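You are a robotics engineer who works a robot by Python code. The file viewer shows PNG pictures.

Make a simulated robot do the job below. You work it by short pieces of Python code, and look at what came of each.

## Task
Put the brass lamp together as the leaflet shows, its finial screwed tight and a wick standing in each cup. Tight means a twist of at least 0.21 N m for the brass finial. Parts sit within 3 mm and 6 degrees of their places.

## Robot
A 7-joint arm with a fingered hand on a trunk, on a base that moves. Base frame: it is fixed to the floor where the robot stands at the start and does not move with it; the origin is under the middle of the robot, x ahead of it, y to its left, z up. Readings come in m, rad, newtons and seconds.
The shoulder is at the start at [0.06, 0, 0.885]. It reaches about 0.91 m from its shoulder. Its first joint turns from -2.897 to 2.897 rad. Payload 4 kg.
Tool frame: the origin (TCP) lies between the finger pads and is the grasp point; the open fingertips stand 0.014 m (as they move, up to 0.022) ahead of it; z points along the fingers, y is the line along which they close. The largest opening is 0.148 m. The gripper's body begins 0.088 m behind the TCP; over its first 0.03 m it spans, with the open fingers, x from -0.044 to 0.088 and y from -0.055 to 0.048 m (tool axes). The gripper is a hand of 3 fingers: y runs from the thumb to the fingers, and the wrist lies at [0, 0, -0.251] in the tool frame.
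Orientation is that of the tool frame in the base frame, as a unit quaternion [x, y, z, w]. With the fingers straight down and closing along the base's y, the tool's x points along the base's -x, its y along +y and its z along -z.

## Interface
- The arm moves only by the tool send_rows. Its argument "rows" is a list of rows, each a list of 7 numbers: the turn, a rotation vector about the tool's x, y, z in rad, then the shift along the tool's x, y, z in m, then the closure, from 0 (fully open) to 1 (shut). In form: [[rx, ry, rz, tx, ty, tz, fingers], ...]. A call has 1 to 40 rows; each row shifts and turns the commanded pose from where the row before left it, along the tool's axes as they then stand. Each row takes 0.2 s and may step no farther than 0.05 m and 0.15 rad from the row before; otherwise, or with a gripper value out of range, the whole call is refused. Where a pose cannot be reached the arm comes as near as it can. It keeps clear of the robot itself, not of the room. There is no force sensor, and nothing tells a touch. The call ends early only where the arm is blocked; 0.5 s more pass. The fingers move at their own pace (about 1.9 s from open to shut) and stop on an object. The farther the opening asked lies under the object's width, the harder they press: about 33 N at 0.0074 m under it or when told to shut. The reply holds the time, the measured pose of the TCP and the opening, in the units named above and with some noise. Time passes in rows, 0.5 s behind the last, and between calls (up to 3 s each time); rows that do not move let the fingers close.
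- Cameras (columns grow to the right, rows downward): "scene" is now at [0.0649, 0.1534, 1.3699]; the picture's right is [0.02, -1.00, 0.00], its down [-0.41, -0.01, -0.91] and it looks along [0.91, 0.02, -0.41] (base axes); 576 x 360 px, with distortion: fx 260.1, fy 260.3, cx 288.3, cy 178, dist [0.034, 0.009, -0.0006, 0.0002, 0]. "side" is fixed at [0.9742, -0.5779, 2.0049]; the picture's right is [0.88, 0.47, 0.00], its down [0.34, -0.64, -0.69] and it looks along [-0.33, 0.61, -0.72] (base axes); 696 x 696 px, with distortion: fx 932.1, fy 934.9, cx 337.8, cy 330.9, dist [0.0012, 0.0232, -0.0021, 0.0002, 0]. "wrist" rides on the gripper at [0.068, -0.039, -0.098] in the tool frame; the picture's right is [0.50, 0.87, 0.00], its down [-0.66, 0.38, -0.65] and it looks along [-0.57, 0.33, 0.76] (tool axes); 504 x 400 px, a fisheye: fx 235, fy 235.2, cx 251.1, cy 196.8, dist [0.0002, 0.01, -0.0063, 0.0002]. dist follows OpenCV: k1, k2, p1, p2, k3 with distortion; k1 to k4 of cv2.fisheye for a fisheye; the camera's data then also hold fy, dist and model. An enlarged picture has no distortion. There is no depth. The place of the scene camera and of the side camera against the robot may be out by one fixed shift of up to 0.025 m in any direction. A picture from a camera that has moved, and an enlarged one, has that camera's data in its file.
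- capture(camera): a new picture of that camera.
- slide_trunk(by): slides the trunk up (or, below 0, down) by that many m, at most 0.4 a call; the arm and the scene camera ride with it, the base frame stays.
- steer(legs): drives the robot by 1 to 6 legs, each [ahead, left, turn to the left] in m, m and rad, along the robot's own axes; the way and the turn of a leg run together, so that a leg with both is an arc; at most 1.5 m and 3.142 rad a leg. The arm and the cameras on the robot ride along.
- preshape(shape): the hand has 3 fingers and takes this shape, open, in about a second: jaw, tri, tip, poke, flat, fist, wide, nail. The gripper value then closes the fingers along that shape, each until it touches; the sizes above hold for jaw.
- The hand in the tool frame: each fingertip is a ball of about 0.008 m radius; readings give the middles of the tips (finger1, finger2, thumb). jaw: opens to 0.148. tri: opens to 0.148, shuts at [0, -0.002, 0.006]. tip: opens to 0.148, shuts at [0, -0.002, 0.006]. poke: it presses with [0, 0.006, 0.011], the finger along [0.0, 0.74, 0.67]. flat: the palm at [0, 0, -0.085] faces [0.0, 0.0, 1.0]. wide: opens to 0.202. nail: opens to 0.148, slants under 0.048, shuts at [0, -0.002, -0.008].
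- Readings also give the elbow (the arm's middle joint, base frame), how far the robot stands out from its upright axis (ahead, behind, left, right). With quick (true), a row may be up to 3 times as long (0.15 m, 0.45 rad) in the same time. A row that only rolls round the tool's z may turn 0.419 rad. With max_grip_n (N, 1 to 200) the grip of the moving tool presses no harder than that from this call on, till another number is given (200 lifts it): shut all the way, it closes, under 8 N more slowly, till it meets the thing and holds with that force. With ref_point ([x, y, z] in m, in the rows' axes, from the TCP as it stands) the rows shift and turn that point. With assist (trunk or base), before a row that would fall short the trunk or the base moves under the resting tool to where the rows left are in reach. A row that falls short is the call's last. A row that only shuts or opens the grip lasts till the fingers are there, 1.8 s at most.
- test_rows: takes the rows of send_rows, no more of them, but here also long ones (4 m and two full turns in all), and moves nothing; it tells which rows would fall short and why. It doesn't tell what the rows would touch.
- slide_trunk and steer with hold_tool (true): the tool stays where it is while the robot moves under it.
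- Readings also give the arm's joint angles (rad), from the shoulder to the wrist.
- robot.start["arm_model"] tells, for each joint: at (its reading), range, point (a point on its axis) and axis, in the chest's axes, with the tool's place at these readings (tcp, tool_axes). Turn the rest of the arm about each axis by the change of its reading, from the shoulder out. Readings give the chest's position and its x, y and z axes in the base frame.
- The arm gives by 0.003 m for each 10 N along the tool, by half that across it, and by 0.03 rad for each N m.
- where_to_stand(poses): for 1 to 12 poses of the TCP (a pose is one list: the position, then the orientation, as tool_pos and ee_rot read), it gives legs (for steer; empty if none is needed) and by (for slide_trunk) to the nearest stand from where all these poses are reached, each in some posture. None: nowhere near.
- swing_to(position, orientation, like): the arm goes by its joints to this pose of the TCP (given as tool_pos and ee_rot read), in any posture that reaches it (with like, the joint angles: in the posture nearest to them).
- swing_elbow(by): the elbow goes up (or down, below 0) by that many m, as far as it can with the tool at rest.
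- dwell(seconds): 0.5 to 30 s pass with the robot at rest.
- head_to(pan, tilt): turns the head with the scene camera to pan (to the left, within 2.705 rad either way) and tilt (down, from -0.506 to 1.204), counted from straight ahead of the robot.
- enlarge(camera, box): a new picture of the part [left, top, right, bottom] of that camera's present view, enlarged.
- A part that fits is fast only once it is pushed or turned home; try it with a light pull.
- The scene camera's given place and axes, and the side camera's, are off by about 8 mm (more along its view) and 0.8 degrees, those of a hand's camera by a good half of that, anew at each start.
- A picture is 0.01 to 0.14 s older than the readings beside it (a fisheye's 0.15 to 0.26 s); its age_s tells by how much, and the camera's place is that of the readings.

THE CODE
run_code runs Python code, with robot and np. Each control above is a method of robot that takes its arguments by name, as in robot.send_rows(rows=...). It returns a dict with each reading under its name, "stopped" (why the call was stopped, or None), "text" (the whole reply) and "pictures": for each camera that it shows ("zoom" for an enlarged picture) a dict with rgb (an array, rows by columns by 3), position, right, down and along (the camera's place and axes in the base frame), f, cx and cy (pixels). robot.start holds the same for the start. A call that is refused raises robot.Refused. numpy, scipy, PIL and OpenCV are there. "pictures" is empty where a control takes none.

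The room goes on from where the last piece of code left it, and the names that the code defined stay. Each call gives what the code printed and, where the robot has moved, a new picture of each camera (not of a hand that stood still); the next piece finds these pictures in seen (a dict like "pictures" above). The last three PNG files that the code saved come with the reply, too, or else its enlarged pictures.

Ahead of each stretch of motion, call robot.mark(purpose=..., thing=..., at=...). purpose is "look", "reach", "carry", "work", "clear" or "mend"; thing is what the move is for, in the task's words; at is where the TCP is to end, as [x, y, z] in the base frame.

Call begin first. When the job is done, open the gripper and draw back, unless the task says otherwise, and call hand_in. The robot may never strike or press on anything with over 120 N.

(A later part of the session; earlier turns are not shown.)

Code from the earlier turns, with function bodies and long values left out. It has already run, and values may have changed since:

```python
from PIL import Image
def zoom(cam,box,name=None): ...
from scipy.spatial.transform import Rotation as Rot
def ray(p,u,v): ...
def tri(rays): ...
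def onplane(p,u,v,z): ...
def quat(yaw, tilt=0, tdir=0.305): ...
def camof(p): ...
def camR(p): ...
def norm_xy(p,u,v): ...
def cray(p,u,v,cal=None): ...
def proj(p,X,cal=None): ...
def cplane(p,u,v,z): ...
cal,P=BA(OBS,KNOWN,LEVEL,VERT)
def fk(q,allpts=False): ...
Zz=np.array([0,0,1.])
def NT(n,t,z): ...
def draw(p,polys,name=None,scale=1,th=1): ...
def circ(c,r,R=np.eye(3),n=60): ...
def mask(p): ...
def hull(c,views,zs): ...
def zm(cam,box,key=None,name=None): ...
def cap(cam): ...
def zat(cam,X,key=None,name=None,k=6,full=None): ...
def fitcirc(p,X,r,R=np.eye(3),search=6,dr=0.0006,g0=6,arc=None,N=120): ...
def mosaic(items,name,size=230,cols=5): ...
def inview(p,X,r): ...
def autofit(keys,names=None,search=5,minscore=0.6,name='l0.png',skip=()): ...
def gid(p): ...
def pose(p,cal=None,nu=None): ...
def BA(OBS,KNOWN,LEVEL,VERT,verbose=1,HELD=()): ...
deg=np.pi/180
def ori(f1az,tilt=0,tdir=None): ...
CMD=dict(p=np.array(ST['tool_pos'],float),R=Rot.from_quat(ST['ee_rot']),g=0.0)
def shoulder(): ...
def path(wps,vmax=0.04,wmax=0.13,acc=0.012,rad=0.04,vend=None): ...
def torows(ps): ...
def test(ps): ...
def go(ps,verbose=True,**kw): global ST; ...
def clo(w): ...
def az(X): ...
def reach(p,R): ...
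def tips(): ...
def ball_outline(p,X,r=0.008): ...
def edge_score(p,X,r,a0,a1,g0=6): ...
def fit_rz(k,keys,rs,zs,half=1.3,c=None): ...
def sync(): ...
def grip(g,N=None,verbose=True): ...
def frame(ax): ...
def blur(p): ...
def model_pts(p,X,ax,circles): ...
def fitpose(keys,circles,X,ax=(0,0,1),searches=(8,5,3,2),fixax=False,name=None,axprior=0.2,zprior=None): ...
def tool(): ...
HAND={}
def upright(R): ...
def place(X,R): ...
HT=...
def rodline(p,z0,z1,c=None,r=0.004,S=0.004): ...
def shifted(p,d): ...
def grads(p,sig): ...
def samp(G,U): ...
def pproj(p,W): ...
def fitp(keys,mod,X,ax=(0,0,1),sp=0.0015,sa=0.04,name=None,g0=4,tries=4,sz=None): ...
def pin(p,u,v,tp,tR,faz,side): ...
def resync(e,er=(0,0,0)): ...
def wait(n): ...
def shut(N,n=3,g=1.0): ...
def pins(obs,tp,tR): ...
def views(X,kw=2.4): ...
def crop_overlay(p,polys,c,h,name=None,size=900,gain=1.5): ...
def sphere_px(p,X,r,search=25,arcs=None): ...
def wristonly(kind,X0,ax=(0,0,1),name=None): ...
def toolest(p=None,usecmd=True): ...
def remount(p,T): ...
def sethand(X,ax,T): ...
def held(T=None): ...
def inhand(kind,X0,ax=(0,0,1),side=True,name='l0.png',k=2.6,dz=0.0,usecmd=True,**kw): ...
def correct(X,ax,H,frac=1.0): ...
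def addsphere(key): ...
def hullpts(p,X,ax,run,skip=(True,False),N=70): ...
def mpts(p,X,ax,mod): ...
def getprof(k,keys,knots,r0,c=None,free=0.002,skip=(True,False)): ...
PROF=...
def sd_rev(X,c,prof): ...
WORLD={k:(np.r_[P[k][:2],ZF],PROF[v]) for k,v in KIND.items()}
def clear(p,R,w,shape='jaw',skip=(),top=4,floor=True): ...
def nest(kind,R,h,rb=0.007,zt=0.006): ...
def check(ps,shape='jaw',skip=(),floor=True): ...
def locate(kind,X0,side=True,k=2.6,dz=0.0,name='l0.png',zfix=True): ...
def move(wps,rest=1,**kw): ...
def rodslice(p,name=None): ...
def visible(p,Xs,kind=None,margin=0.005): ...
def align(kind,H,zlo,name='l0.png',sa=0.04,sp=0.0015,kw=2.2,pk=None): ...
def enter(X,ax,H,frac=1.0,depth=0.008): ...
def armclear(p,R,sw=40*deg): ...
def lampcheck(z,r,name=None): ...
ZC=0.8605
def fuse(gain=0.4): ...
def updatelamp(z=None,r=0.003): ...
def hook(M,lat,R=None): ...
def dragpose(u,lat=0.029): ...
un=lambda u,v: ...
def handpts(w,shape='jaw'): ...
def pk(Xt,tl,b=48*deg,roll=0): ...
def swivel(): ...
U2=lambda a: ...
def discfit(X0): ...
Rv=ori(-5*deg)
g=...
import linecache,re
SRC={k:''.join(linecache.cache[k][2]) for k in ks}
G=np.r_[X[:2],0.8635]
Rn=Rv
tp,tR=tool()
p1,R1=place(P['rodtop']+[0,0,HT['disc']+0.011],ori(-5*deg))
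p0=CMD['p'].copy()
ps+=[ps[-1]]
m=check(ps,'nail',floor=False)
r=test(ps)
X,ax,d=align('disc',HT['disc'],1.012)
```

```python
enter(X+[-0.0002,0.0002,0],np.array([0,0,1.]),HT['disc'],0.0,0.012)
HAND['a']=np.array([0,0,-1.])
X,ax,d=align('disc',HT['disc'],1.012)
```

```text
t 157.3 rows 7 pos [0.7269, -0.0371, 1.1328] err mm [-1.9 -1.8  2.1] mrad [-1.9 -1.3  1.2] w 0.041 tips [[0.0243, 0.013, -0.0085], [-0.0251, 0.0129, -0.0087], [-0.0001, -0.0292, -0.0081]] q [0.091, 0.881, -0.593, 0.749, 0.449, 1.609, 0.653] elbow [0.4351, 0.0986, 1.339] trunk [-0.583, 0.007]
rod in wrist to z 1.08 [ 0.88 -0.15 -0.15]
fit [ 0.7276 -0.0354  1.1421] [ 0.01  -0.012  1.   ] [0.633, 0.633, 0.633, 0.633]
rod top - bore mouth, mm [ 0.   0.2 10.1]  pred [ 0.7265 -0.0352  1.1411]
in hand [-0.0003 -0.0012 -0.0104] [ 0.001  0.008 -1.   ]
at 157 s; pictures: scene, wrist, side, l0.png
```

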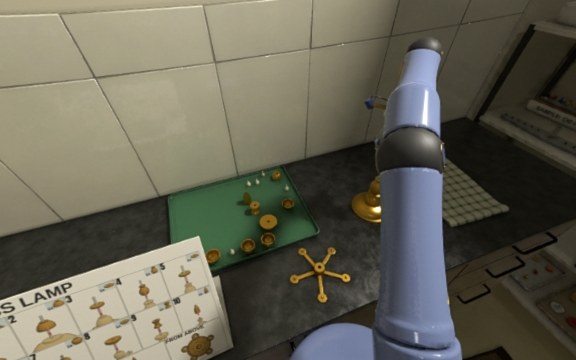

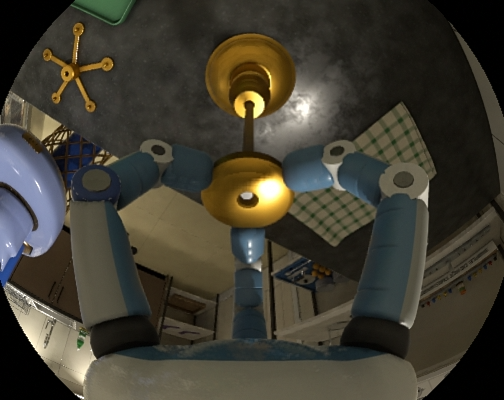

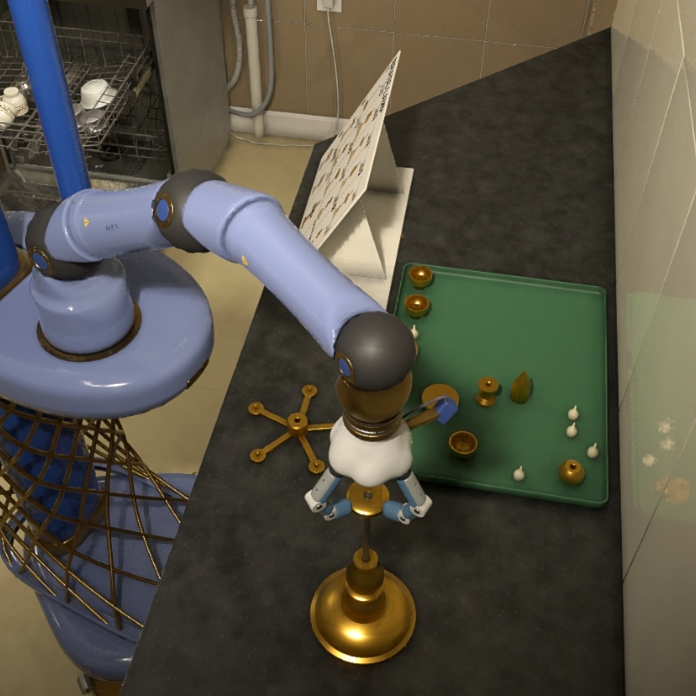

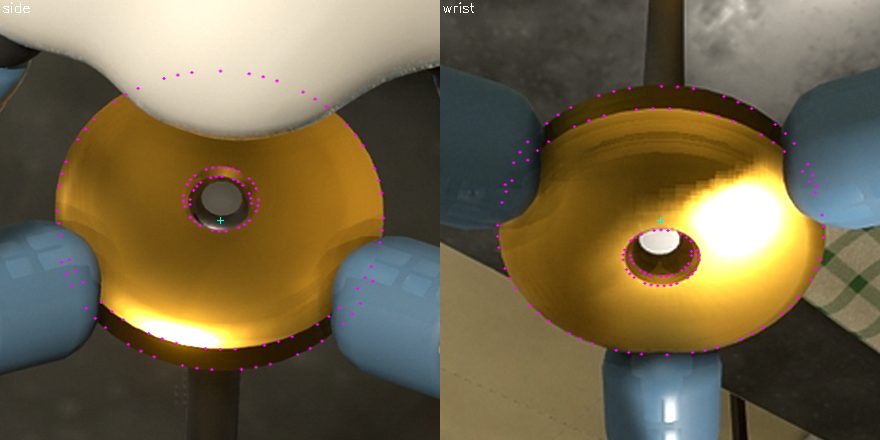

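```python
tp,tR=toolest(); dz=(P['rodtop'][2]-0.077)-tp[2]
go(path([(CMD['p']+[0.0003,0.0,dz],CMD['R'],1.0)],vmax=0.018,acc=0.005))
robot.mark(purpose="clear", thing="second disc (step 5)", at=[0.71,0.01,1.09])
ST=robot.preshape(shape='jaw'); CMD['g']=0.0; SHAPE='jaw'; print(ST['tool_pos'],ST['width'])
zd=P['rodbot'][2]+0.1047+0.0102
WORLD['L_disc2']=(P['rodbot']+[0,0,0.1047],PROF['disc'])
it=[lampcheck(zd-0.0024,0.024),lampcheck(ZC+0.006,0.069)]; mosaic(it,'l1.png',size=400,cols=2)
Xh=np.array([0.5003,0.1938,ZC+HT['hub']])
s=zat('side',Xh,'t9',k=5); c,rr,sc_,E=fitcirc(s,Xh,0.014,search=14,dr=0); Xh=cplane(s,*c,Xh[2]); print(Xh,sc_)
def stararms(p,C,z,a0=None):
    best=(0,0)
    for a in np.arange(0,72,0.25):
        pts=[];tan=[]
        for k in range(5):
            c=np.r_[C[:2],z]+0.078*U2(a+72*k); an=np.linspace(-2.2,2.2,30)+(a+72*k)*deg
            pts.append(c+0.012*np.c_[np.cos(an),np.sin(an),0*an]); tan.append(np.c_[-np.sin(an),np.cos(an),0*an])
        W=np.vstack(pts);Tn=np.vstack(tan);E=pproj(p,W);t=pproj(p,W+1e-4*Tn)-E;t/=np.linalg.norm(t,axis=-1,keepdims=True)
        G=samp(grads(p,1.3),E);g=np.linalg.norm(G[...,:3]*t[...,1:]-G[...,3:]*t[...,:1],axis=-1);v=(g/(g+6)).mean()
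        if v>best[0]: best=(v,a)
    return best
v,a0=stararms(s,Xh,ZC+0.0055); print(v,a0)
crop_overlay(s,[(circ(np.r_[Xh[:2],ZC+0.0055]+0.078*U2(a0+72*k),0.012),(255,0,255)) for k in range(5)]+[(circ(Xh,0.014),(0,255,255))],np.array([348,348]),348,'a.png');
```

```text
t 159.0 rows 7 pos [0.7284, -0.0367, 1.0658] err mm [-0.7 -1.4  1.6] mrad [-1.9 -1.3  1.2] w 0.041 tips [[0.0243, 0.0116, -0.0088], [-0.0251, 0.0129, -0.0087], [-0.0001, -0.0292, -0.0081]] q [0.03, 0.894, -0.621, 0.958, 0.48, 1.419, 0.602] elbow [0.4377, 0.11, 1.331] trunk [-0.583, 0.007]
[0.7285, -0.0366, 1.0657] 0.1364
z 1.0123 side offset mm 0.46 as height mm -0.17 score 0.81
z 0.8665 side offset mm -0.01 as height mm -3.78 score 0.44
[0.4996 0.192  0.8868] 0.7057592515896202
0.716683304224236 33.0
at 160 s; pictures: scene, wrist, side, l1.png, a.png
```

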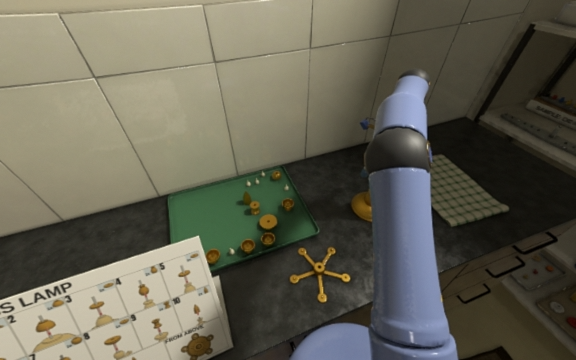

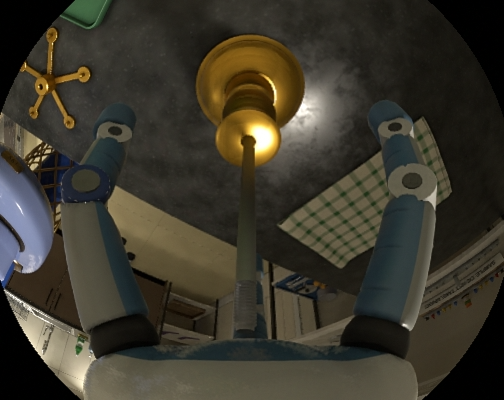

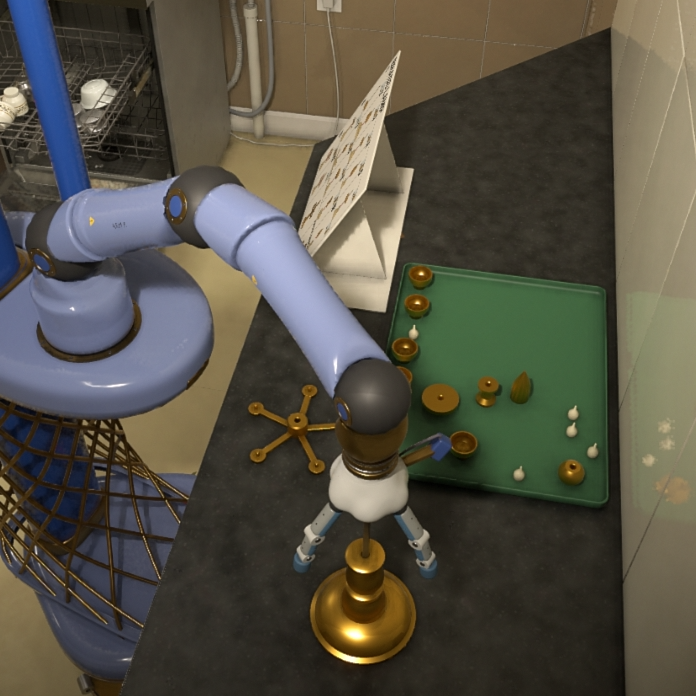

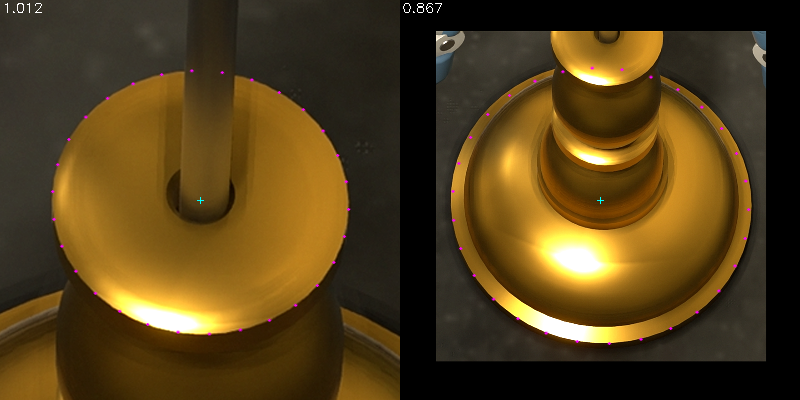

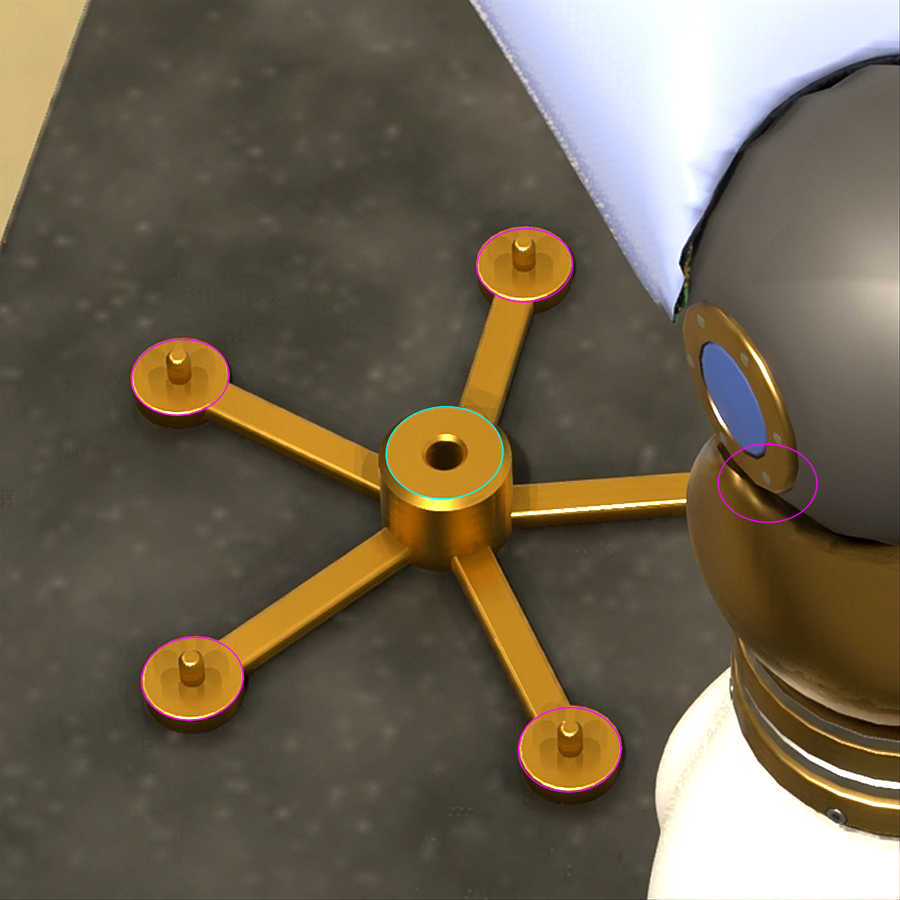

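```python
P['hub']=Xh; WORLD['hub']=(np.r_[Xh[:2],ZC],PROF['hub'])
Rs=ori(-3*deg); Gs=np.r_[Xh[:2],ZC+0.0185]-Rs.apply([0,0,0.006]); g=clo(0.046); p0=CMD['p'].copy()
ps=path([(p0+[-0.018,0.034,0.03],CMD['R'],0.05),(Gs+[0.07,-0.07,0.17],Rs,0.45),(Gs+[0,0,0.085],Rs,g),(Gs+[0,0,0.028],Rs,g)],vmax=0.035,acc=0.008,rad=0.06); ps+=[ps[-1]]
m=check(ps); r=test(ps+[(Gs,Rs,g)]); assert 'every row' in r['text'] and m>4
robot.mark(purpose="reach", thing="five-armed star (step 6)", at=list(map(float,Gs)))
go(ps); fuse(); X=locate('hub',P['hub'],k=3)
```

```text
rows 17 reach 0.6165 [('rod', (11.9, 'palm', 0)), ('hub', (18.4, 'th.0', 15)), ('floor', (35.2, 'f1.0', 15)), ('L_disc2', (66.0, 'f2.0', 0)), ('rim', (70.7, 'f1.1', 15))]
every row is in reach
fingertips at the last pose, as now bent (base frame): [[0.58, 0.187, 0.88], [0.453, 0.123, 0.88], [0.461, 0.265, 0.88]]
t 163.7 rows 17 pos [0.5006, 0.1917, 0.9128] err mm [ 1.  -0.3 -0.2] mrad [-1.  -4.4 -7. ] w 0.047 tips [[0.0271, 0.0151, 0.0056], [-0.0255, 0.0151, 0.0055], [0.0002, -0.0309, 0.006]] q [-0.597, 0.473, -0.511, 2.279, 0.492, 0.49, 0.798] elbow [0.3235, 0.23, 1.4354] trunk [-0.583, 0.007]
resync [ 1.  -0.4  0.5] [-1.1 -3.5 -6.7]
fit [0.4993 0.1938 0.8859] [-0.001  0.001  1.   ] [0.843, 0.843]
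seen - map, mm [-0.   2.2  0. ]
at 164 s; pictures: scene, wrist, side, l0.png
```

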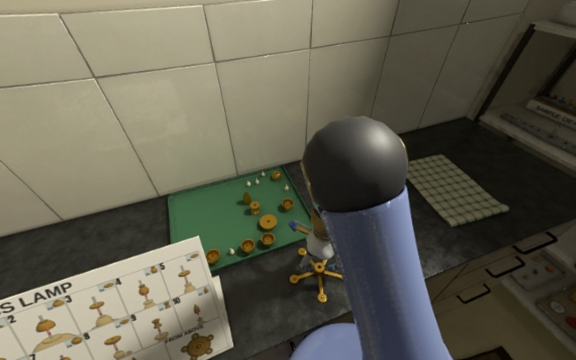

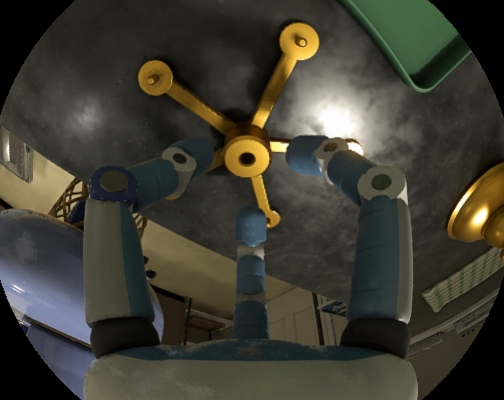

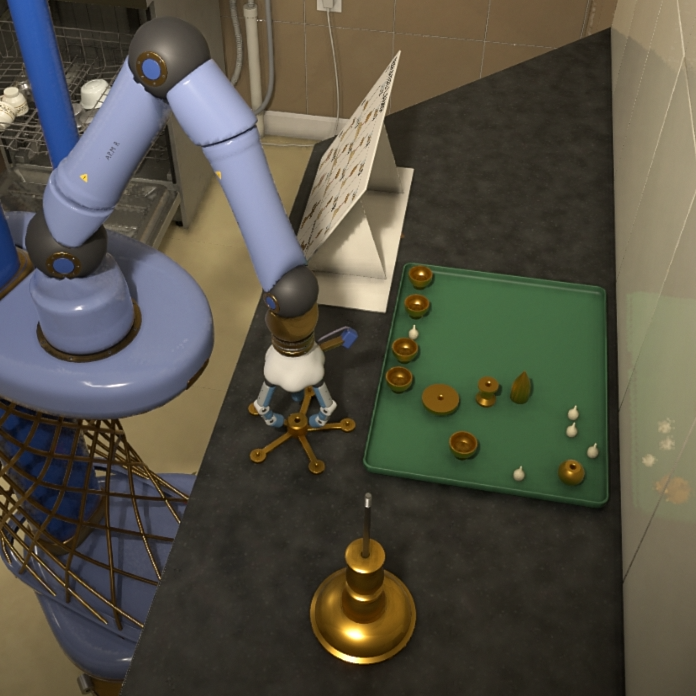

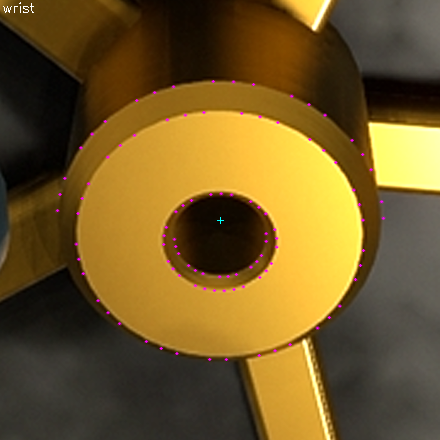

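```python
Gs=np.r_[X[:2]-[0,0.0005],ZC+0.018]-Rs.apply([0,0,0.006])
move([(Gs,Rs,g)],vmax=0.010,acc=0.005,rest=0)
shut(33,n=3); del WORLD['hub']
robot.mark(purpose="carry", thing="five-armed star (step 6)", at=[0.728,-0.035,1.065])
move([(CMD['p']+[0,0,0.022],Rs,1.0)],vmax=0.008,acc=0.004)
HAND.update(h=Rs.inv().apply(np.r_[Gs[:2],0.886]-Gs),a=np.array([0,0,-1.]))
X,ax=inhand('hub',*held(),usecmd=True,sp=0.002,sa=0.05)
```

```text
t 165.0 rows 5 pos [0.4984, 0.1929, 0.8847] err mm [-1.2 -0.8  0.2] mrad [-1.  -4.4 -7. ] w 0.047 tips [[0.0271, 0.0151, 0.0056], [-0.0255, 0.0151, 0.0055], [0.0002, -0.0309, 0.006]] q [-0.532, 0.541, -0.429, 2.288, 0.565, 0.41, 0.738] elbow [0.3432, 0.2336, 1.4205] trunk [-0.583, 0.007]
t 166.9 rows 3 pos [0.4987, 0.1933, 0.8844] err mm [-0.9 -0.4 -0.1] mrad [-1.  -4.4 -5. ] w 0.0286 tips [[0.0203, 0.011, 0.0047], [-0.0185, 0.0083, 0.0046], [-0.0002, -0.0174, 0.0033]] q [-0.532, 0.541, -0.428, 2.286, 0.567, 0.408, 0.737] elbow [0.3431, 0.2328, 1.4191] trunk [-0.583, 0.007]
t 168.2 rows 6 pos [0.4974, 0.1937, 0.9053] err mm [-2.2 -0.  -1.2] mrad [-1.  -4.4 -7. ] w 0.0289 tips [[0.0186, 0.0116, 0.0058], [-0.0184, 0.0099, 0.0044], [0.0001, -0.0163, 0.0041]] q [-0.585, 0.483, -0.49, 2.29, 0.51, 0.464, 0.787] elbow [0.3238, 0.2327, 1.4321] trunk [-0.583, 0.007]
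fit [0.5002 0.1914 0.9074] [ 0.024 -0.024  0.999] [0.718, 0.718, 0.718, 0.718]
in hand [ 0.0012  0.003  -0.0012] [ 0.013  0.033 -0.999]
at 168 s; pictures: scene, wrist, side, l0.png
```

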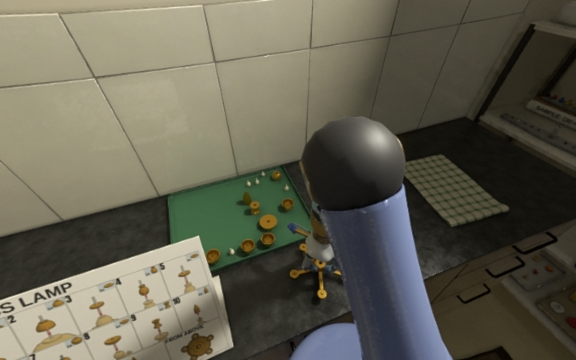

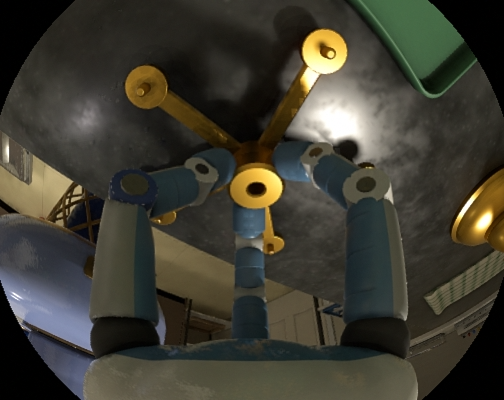

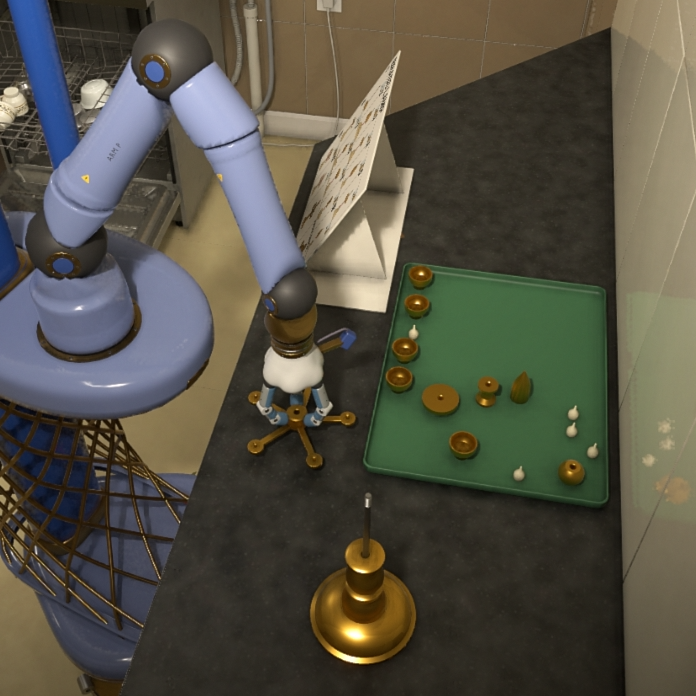

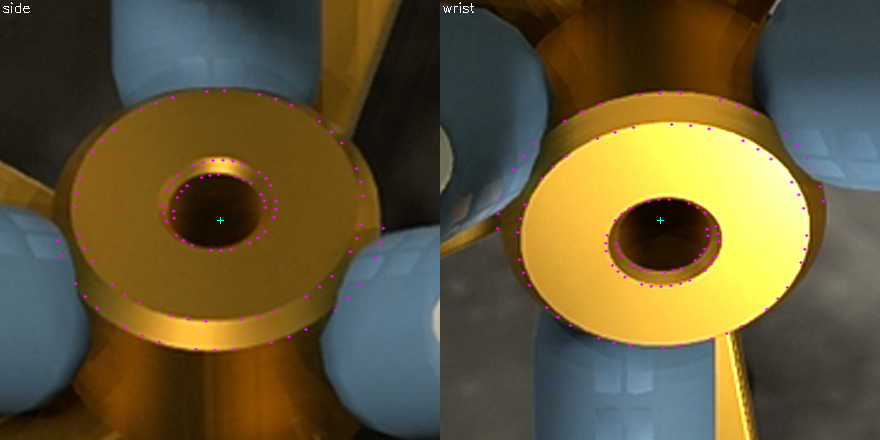

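```python
def starmod():
    M=[];T=[]
    for k in range(5):
        a=72*k*deg; an=np.linspace(-2.5,2.5,36)+a
        M.append(0.078*U2(72*k)+[0,0,-0.0208]+0.012*np.c_[np.cos(an),np.sin(an),0*an]); T.append(np.c_[-np.sin(an),np.cos(an),0*an])
    for r,n in((0.014,50),(0.0055,24)):
        an=np.linspace(0,2*np.pi,n,endpoint=False); M.append(r*np.c_[np.cos(an),np.sin(an),0*an]); T.append(np.c_[-np.sin(an),np.cos(an),0*an])
    return np.vstack(M),np.vstack(T)
SM,STn=starmod()
def starfit(pics,X,ax,a0,sp=0.001,sa=0.02,ss=0.02,name='a.png',tries=3):
    rng=np.random.default_rng(0); sd0=np.array([sp,sp,sp,sa,sa,ss]); res=[]
    def RR(C): return (Rot.from_rotvec(np.c_[-C[:,4],C[:,3],0*C[:,3]])*Rot.from_rotvec(C[:,5:6]*Zz)).as_matrix()
    def score(C,sig):
        F=RR(C); W=C[:,None,:3]+np.einsum('cij,mj->cmi',F,SM); D=np.einsum('cij,mj->cmi',F,STn); tot=0
        for p in pics:
            E=pproj(p,W);t=pproj(p,W+1e-4*D)-E;t/=np.linalg.norm(t,axis=-1,keepdims=True);G=samp(grads(p,sig),E);g=np.linalg.norm(G[...,:3]*t[...,1:]-G[...,3:]*t[...,:1],axis=-1);tot=tot+(g/(g+8)).mean(1)
        return tot/len(pics)
    for tr in range(tries):
        m=np.r_[X,ax[:2],a0*deg]+(rng.normal(size=6)*sd0*0.5 if tr else 0);Cov=np.diag(sd0**2)
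        for it in range(20):
            sig=2.0 if it<5 else(1.3 if it<10 else 0.9);C=m+rng.normal(size=(300,6))@np.linalg.cholesky(Cov+np.diag((sd0*0.004)**2)).T;v=score(C,sig);E=C[np.argsort(-v)[:24]];Cov=(E-m).T@(E-m)/24;m=E.mean(0)
        res.append((score(m[None],0.9)[0],m))
    res.sort(key=lambda r:-r[0]);m=res[0][1];F=RR(m[None])[0]; W=m[:3]+SM@F.T
    ims=[]
    for p in pics:
        E=pproj(p,W); c=(E.max(0)+E.min(0))/2; h=(E.max(0)-E.min(0)).max()*0.55
        ims.append(crop_overlay(p,[(W[36*k:36*k+36],(255,0,255)) for k in range(5)]+[(W[180:230],(255,0,255))],c,h,size=600,gain=1.3))
    Image.fromarray(np.hstack(ims)).save(name); print('star',m[:3],F[:,2],round(m[5]/deg,1),[round(float(r[0]),3) for r in res]); return m[:3],F[:,2],m[5]/deg
s=zat('side',X-[0,0,0.02],'t9',k=5); w=zat('wrist',X-[0,0,0.02],'vw',k=1.5); T=toolest(w)
for pics in([s],[remount(w,T)]): Xs_,axs_,a0_=starfit(pics,X,ax,33,name='a.png' if pics[0] is s else 'b.png')
```

```text
star [0.5    0.1907 0.9088] [ 0.0318 -0.0364  0.9988] 30.8 [0.624, 0.624, 0.624]
star [0.5004 0.1911 0.907 ] [ 0.0321 -0.0251  0.9992] 30.8 [0.745, 0.744, 0.744]
at 168 s; pictures: a.png, b.png
```

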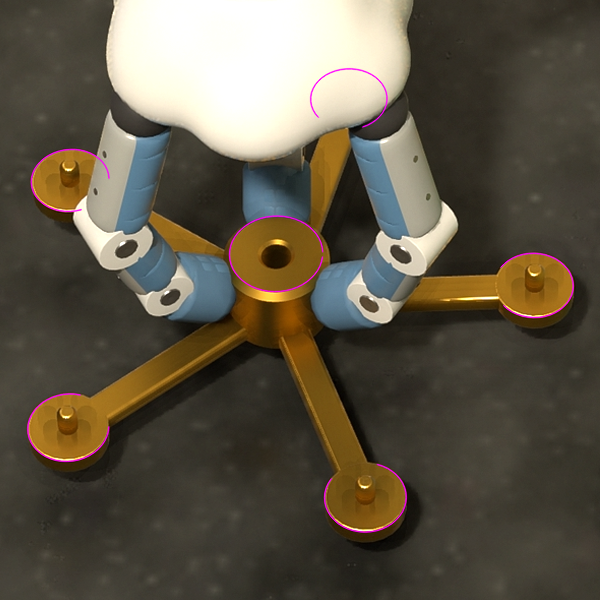

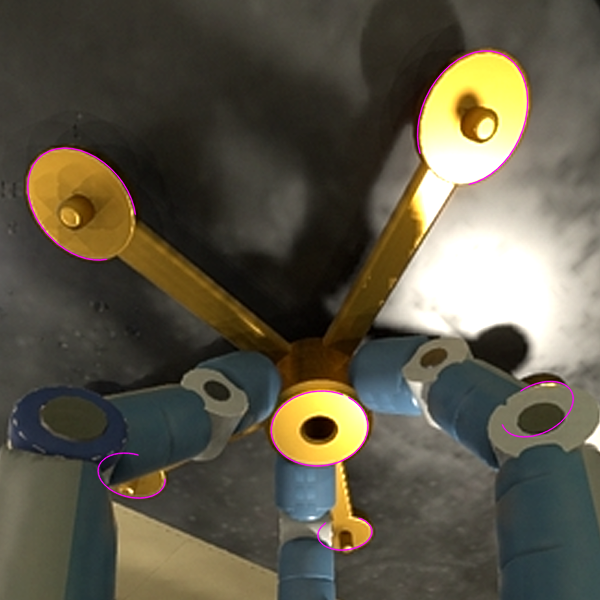

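```python
axm=np.array([0.032,-0.029,0.999]); axm/=np.linalg.norm(axm); sethand(Xs_,axm,T)
p1,R1=place(P['rodtop']+[0,0,HT['hub']+0.011],ori(-9*deg)); p0=CMD['p'].copy()
ps=path([(p0+[0.015,-0.012,0.12],upright(Rs),1.0,0.026),(np.array([0.61,0.085,p1[2]+0.004]),R1,1.0),(p1,R1,1.0)],vmax=0.032,acc=0.006,rad=0.06); ps+=[ps[-1]]
def heldpath(ps,H):
    out=[]
    for p,R,g in ps:
        Xt=p+R.apply(HAND['h']); out.append((round(float(np.linalg.norm((Xt-P['rodtop'])[:2])),3),round(float(Xt[2]-H-P['rodtop'][2]),3)))
    return out
print(heldpath(ps,HT['hub']))
m=check(ps,floor=False); r=test(ps); assert 'every row' in r['text'] and m>5
assert all(dz>0.008 for dd,dz in heldpath(ps,HT['hub']) if dd<0.115)
go(ps)
X,ax,d=align('hub',HT['hub'],1.02,sa=0.01)
s=zat('side',X-[0,0,0.02],'t9',k=4); w=zat('wrist',X-[0,0,0.02],'vw',k=1.5); T=toolest(w)
for pics in([s],[remount(w,T)]): Xs_,axs_,a0_=starfit(pics,X,Zz,24.8,name='a.png' if pics[0] is s else 'b.png')
```

```text
in hand [ 0.0012  0.0033 -0.0008] [ 0.018  0.042 -0.999]
[(0.319, -0.256), (0.317, -0.244), (0.314, -0.228), (0.311, -0.205), (0.306, -0.18), (0.299, -0.156), (0.288, -0.134), (0.272, -0.109), (0.252, -0.085), (0.231, -0.061), (0.211, -0.038), (0.189, -0.016), (0.165, 0.0), (0.139, 0.01), (0.109, 0.014), (0.078, 0.013), (0.051, 0.012), (0.029, 0.012), (0.014, 0.011), (0.004, 0.011), (0.0, 0.011), (0.0, 0.011)]
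rows 22 reach 0.6442 [('rod', (22.7, 'f1.0', 19)), ('rim', (83.4, 'f1.1', 0)), ('cupD', (127.5, 'cam', 0)), ('L_disc2', (149.2, 'th.0', 20)), ('L_vase', (159.4, 'th.0', 20))]
every row is in reach
fingertips at the last pose, as now bent (base frame): [[0.745, -0.036, 1.174], [0.71, -0.049, 1.174], [0.717, -0.017, 1.174]]
t 172.8 rows 22 pos [0.7227, -0.0335, 1.1779] err mm [-2.5 -1.  -0.4] mrad [ 1.2  3.5 -2.4] w 0.0291 tips [[0.0202, 0.0111, 0.0048], [-0.0176, 0.0094, 0.0038], [0.0001, -0.0163, 0.0041]] q [0.038, 0.833, -0.716, 0.724, 0.497, 1.665, 0.712] elbow [0.4256, 0.1118, 1.3541] trunk [-0.583, 0.007]
rod in wrist to z 1.112 [0.91 2.75 2.45]
fit [ 0.7239 -0.0344  1.1793] [ 0.013 -0.001  1.   ] [0.766, 0.766, 0.766, 0.766]
rod top - bore mouth, mm [  4.   -0.7 -11.1]  pred [ 0.7263 -0.0356  1.1788]
in hand [ 0.0001  0.0017 -0.0008] [ 0.028  0.046 -0.999]
star [ 0.7247 -0.0364  1.1828] [0.0098 0.0064 0.9999] 25.1 [0.579, 0.579, 0.579]
star [ 0.726  -0.0356  1.1795] [ 0.0012 -0.0008  1.    ] 25.3 [0.742, 0.742, 0.742]
at 173 s; pictures: scene, wrist, side, l0.png, a.png, b.png
```

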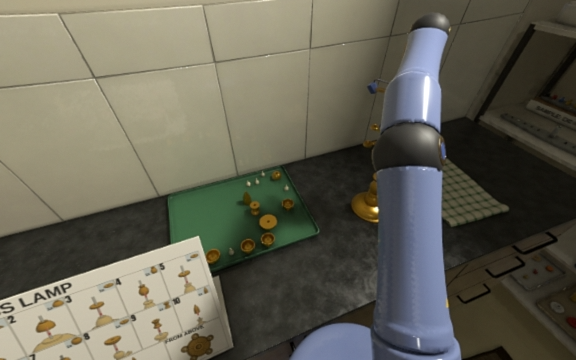

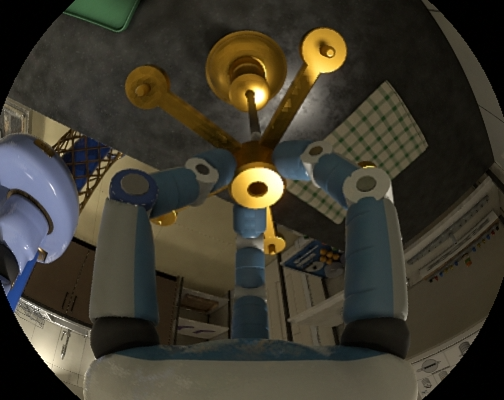

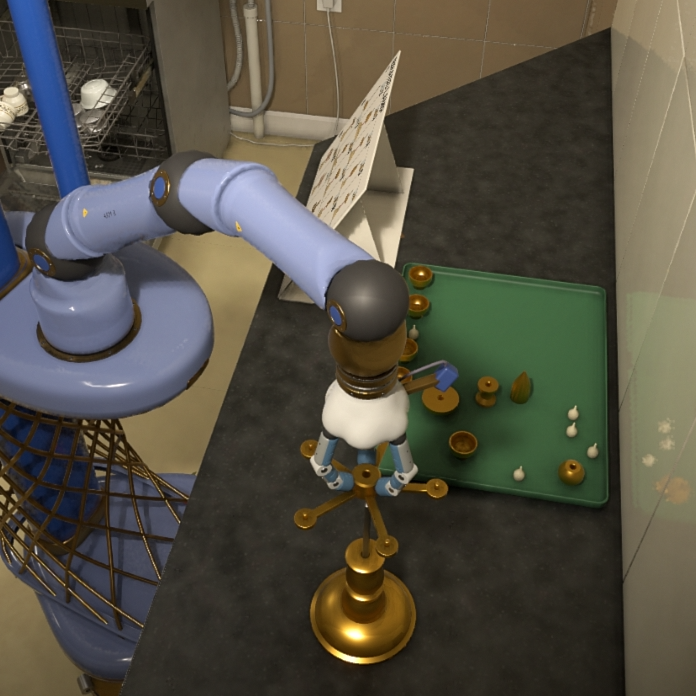

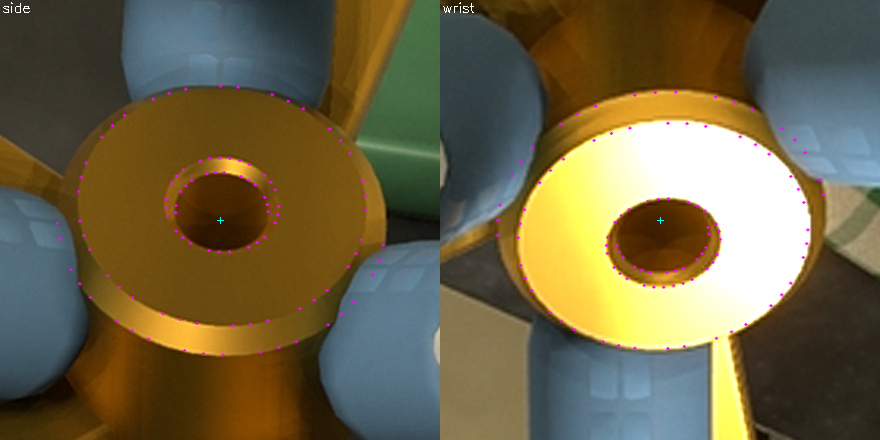

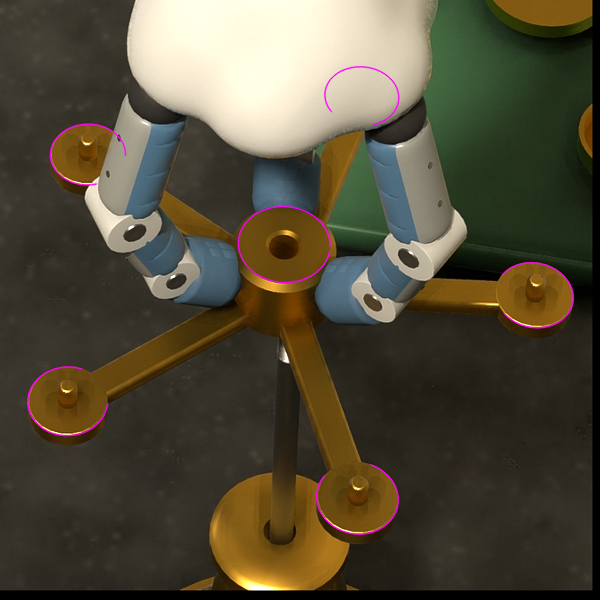

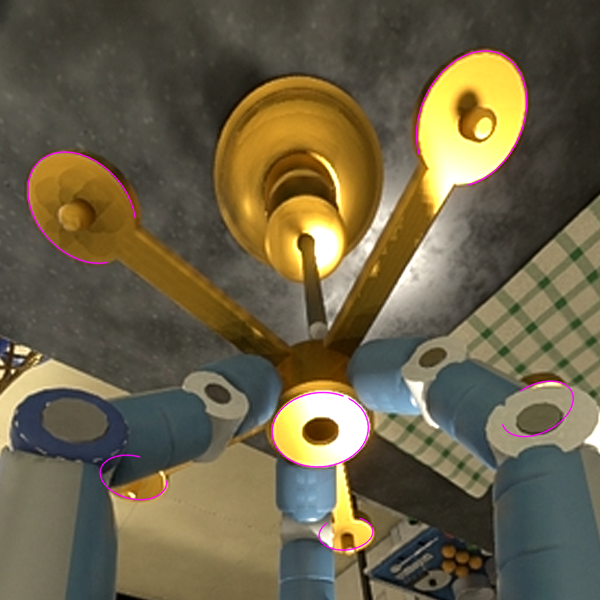

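```python
axm=np.array([0.004,0.002,1.]); X=X+[0.0002,0,0]
p,R=correct(X,axm,HT['hub'],1.0); move([(p+[0,0,0.003],R,1.0)],vmax=0.006,acc=0.004)
HAND['a']=CMD['R'].inv().apply(Zz)
X,ax,d=align('hub',HT['hub'],1.02,sa=0.004)
```

```text
t 173.7 rows 4 pos [0.7274, -0.0331, 1.17] err mm [-1.3 -0.  -0.2] mrad [-1.  -2.7 -2.2] w 0.0291 tips [[0.0202, 0.0111, 0.0048], [-0.0176, 0.0094, 0.0038], [0.0001, -0.0163, 0.0041]] q [0.033, 0.84, -0.712, 0.738, 0.499, 1.639, 0.712] elbow [0.4304, 0.1077, 1.3544] trunk [-0.583, 0.007]
rod in wrist to z 1.096 [0.9 1.8 1.8]
fit [ 0.729  -0.0346  1.172 ] [-0.001 -0.002  1.   ] [0.768, 0.768, 0.768, 0.768]
rod top - bore mouth, mm [-1.5 -0.5 -3.8]  pred [ 0.7287 -0.0346  1.1707]
in hand [ 0.0009  0.0021 -0.0012] [ 0.022  0.044 -0.999]
at 174 s; pictures: scene, wrist, side, l0.png
```

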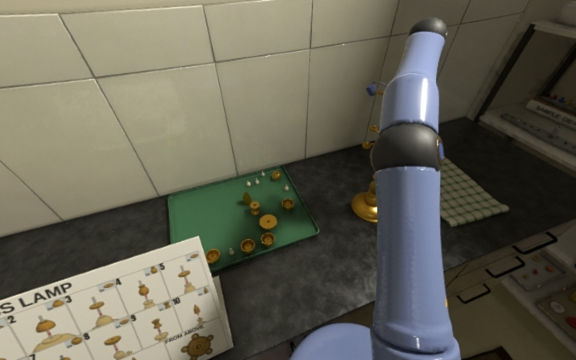

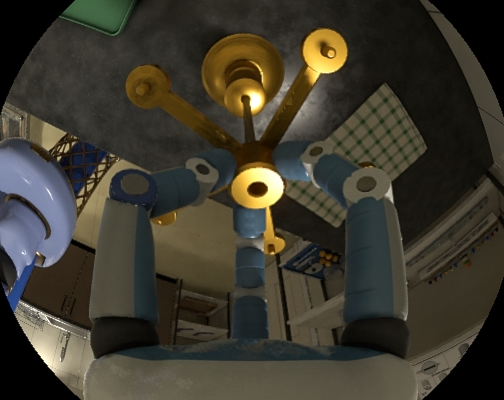

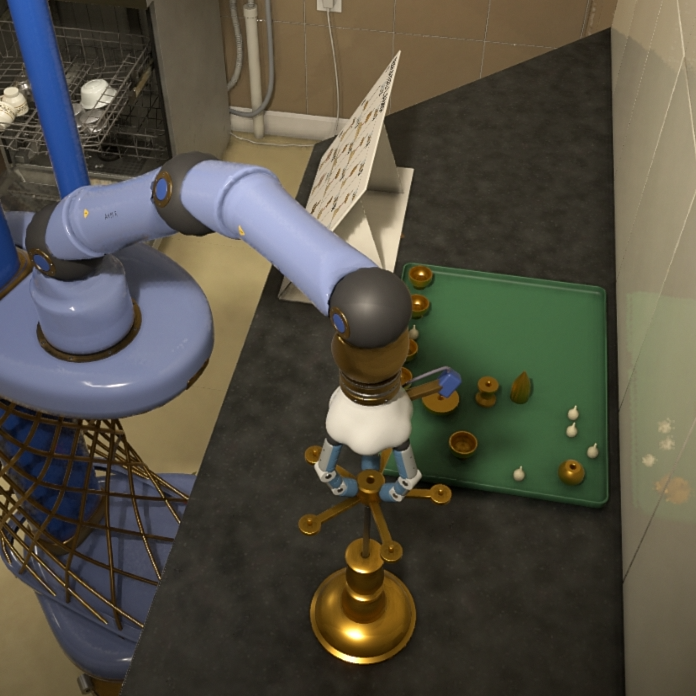

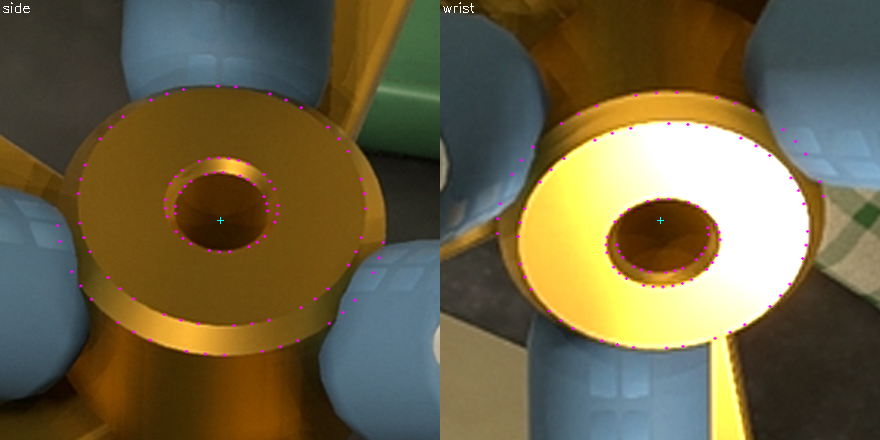

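```python
p=CMD['p']+np.r_[d[:2]*0.7,0]; R=CMD['R']
move([(p-[0,0,0.002],R,1.0),(p-[0,0,0.019],R,1.0,0.005)],vmax=0.004,acc=0.003,rad=0.001)
X,ax,d=align('hub',HT['hub'],1.02,sa=0.01)
```

```text
t 175.0 rows 6 pos [0.7239, -0.0322, 1.1509] err mm [-3.7  1.3 -0.3] mrad [-1.  -2.7 -2.2] w 0.029 tips [[0.0202, 0.0111, 0.0048], [-0.0182, 0.0099, 0.0037], [0.0001, -0.0163, 0.0041]] q [0.007, 0.826, -0.712, 0.836, 0.492, 1.566, 0.693] elbow [0.4258, 0.1154, 1.3557] trunk [-0.583, 0.007]
rod in wrist to z 1.08 [0.9  0.25 0.25]
fit [ 0.7277 -0.035   1.1527] [ 0.006 -0.001  1.   ] [0.703, 0.703, 0.703, 0.703]
rod top - bore mouth, mm [-0.  -0.1 15.5]  pred [ 0.7273 -0.0344  1.1522]
in hand [ 0.0015  0.0027 -0.0016] [ 0.028  0.046 -0.999]
at 175 s; pictures: scene, wrist, side, l0.png
```

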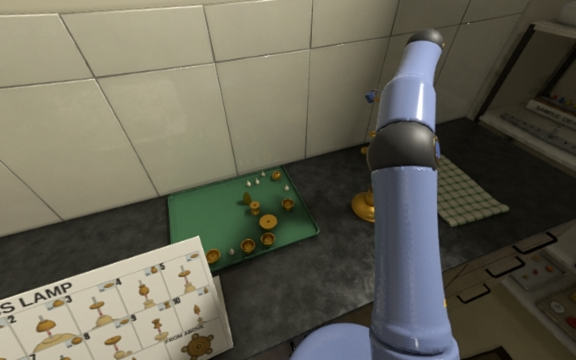

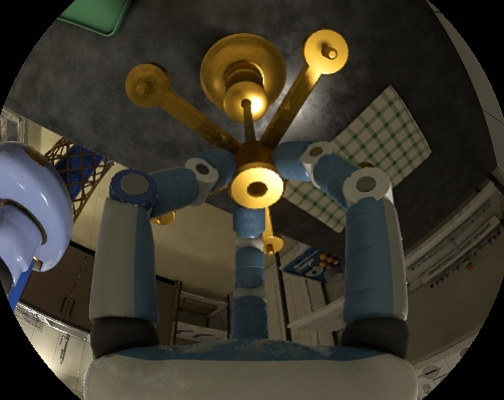

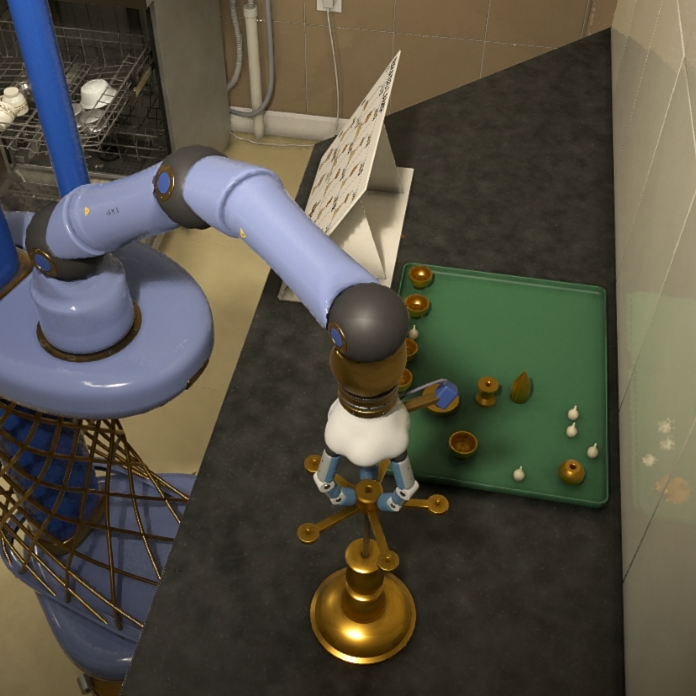

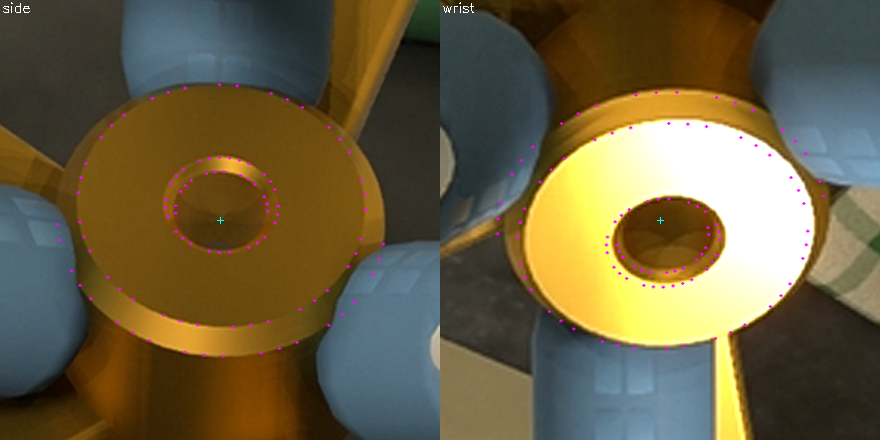

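```python
tp,tR=toolest(); dz=(P['rodtop'][2]-0.077)-tp[2]
go(path([(CMD['p']+[0,0,dz],CMD['R'],1.0)],vmax=0.016,acc=0.005))
robot.mark(purpose="clear", thing="five-armed star (step 6)", at=[0.72,0.01,1.10])
grip(clo(0.054),200)
ZS=P['rodbot'][2]+0.1149
s=zat('side',np.r_[P['rodtop'][:2],ZS],'t9',k=4); Xs_,axs_,a0_=starfit([s],np.r_[P['rodtop'][:2],ZS+0.0263],Zz,25,ss=0.05); print(ZS+0.0263)
Cb=WORLD['ball'][0]
for a in (0,6,12,18,24):
  for ro in (-10,0,10):
    for tl in np.arange(15,35,0.5):
        R=ori((a+ro)*deg,tl*deg,a*deg); C,r,hb,sl,sw=nest('ball',R,0.0152,rb=0.0055); G=Cb+C-R.apply([0,0,0.006])
        if reach(G,R)<0.657: break
    print(a,ro,tl,round(r*1e3,1),hb*1e3,sl.round(1),clear(G,R,0.050,skip=('ball',)))
```

```text
t 177.1 rows 8 pos [0.7246, -0.033, 1.0664] err mm [-3.   0.5  1. ] mrad [-1.3 -0.7 -2.3] w 0.028 tips [[0.0202, 0.0111, 0.0048], [-0.0171, 0.0089, 0.0038], [0.0001, -0.0163, 0.0041]] q [-0.056, 0.859, -0.717, 1.073, 0.525, 1.332, 0.634] elbow [0.4331, 0.1316, 1.3483] trunk [-0.583, 0.007]
t 178.6 rows 1 pos [0.7248, -0.033, 1.0661] err mm [-2.8  0.5  0.7] mrad [-3.3 -1.1 -2.3] w 0.054 tips [[0.0298, 0.0167, 0.0058], [-0.0304, 0.0168, 0.0054], [-0.0002, -0.0345, 0.0061]] q [-0.058, 0.857, -0.717, 1.077, 0.524, 1.328, 0.634] elbow [0.4331, 0.1316, 1.3483] trunk [-0.583, 0.007]
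star [ 0.7283 -0.0363  1.0409] [ 0.0017 -0.0042  1.    ] 22.6 [0.496, 0.496, 0.496]
1.0410263346126372
0 -10 24.5 24.5 [25.2241  8.6573 11.7187] [0.6 1.2 2.6] [('floor', -1.6, 'f2.0'), ('rim', 4.0, 'f2.1'), ('w4', 10.9, 'f2.1'), ('w2', 20.2, 'th.1')]
0 0 24.5 24.5 [25.3762 10.1119 10.1119] [0.2 6.1 6.1] [('floor', 0.4, 'f2.0'), ('rim', 0.4, 'f2.1'), ('w4', 20.0, 'f2.1'), ('wall', 21.9, 'f1.1')]
0 10 24.5 24.5 [25.2241 11.7187  8.6573] [0.6 2.6 1.2] [('floor', -1.6, 'th.0'), ('rim', -0.5, 'f2.0'), ('wall', 20.1, 'f1.1'), ('w2', 27.7, 'th.1')]
6 -10 24.0 24.5 [25.0312  8.7831 11.7857] [1.1 2.2 2.4] [('floor', -1.4, 'f2.0'), ('rim', 0.2, 'f2.1'), ('w4', 16.9, 'f2.1'), ('w2', 22.6, 'th.1')]
6 0 24.0 24.5 [25.1782 10.2109 10.2109] [0.7 5.9 5.9] [('rim', -1.5, 'f2.0'), ('floor', 0.5, 'f2.0'), ('wall', 20.7, 'f1.1'), ('w4', 26.0, 'f2.1')]
6 10 24.0 24.5 [25.0312 11.7857  8.7831] [1.1 2.4 2.2] [('rim', -2.0, 'f2.0'), ('floor', -1.4, 'th.0'), ('wall', 19.8, 'f1.1'), ('w2', 32.3, 'th.1')]
12 -10 23.5 24.5 [24.8375  8.9095 11.8529] [1.6 3.2 2.3] [('rim', -2.8, 'f2.1'), ('floor', -1.3, 'f2.0'), ('wall', 21.3, 'f1.1'), ('w4', 22.8, 'f2.1')]
12 0 23.5 24.5 [24.9799 10.31   10.31  ] [1.2 5.7 5.7] [('rim', -3.3, 'f2.0'), ('floor', 0.6, 'f2.0'), ('wall', 19.8, 'f1.1'), ('w2', 30.7, 'th.1')]
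12 10 23.5 24.5 [24.8375 11.8529  8.9095] [1.6 2.3 3.2] [('rim', -3.5, 'f2.0'), ('floor', -1.3, 'th.0'), ('wall', 19.8, 'f1.1'), ('w3', 34.2, 'f1.0')]
18 -10 24.0 24.5 [25.0312  8.7831 11.7857] [1.1 2.2 2.4] [('rim', -4.8, 'f2.1'), ('floor', -1.4, 'f2.0'), ('wall', 20.6, 'f1.1'), ('w4', 27.8, 'f2.1')]
18 0 24.0 24.5 [25.1782 10.2109 10.2109] [0.7 5.9 5.9] [('rim', -5.0, 'f2.0'), ('floor', 0.5, 'f2.0'), ('wall', 20.0, 'f1.1'), ('w2', 35.4, 'th.1')]
18 10 24.0 24.5 [25.0312 11.7857  8.7831] [1.1 2.4 2.2] [('rim', -4.5, 'f2.0'), ('floor', -1.4, 'th.0'), ('wall', 20.9, 'f1.1'), ('w3', 31.5, 'f1.0')]
24 -10 24.5 24.5 [25.2241  8.6573 11.7187] [0.6 1.2 2.6] [('rim', -6.4, 'f2.0'), ('floor', -1.6, 'f2.0'), ('wall', 20.3, 'f1.1'), ('w4', 33.1, 'f2.1')]
24 0 24.5 24.5 [25.3762 10.1119 10.1119] [0.2 6.1 6.1] [('rim', -5.9, 'f2.0'), ('floor', 0.4, 'f2.0'), ('wall', 20.6, 'f1.1'), ('w3', 34.1, 'f1.0')]
24 10 24.5 24.5 [25.2241 11.7187  8.6573] [0.6 2.6 1.2] [('rim', -5.0, 'f2.0'), ('floor', -1.6, 'th.0'), ('wall', 22.3, 'f1.1'), ('w3', 29.0, 'f1.0')]
at 179 s; pictures: scene, wrist, side, a.png
```

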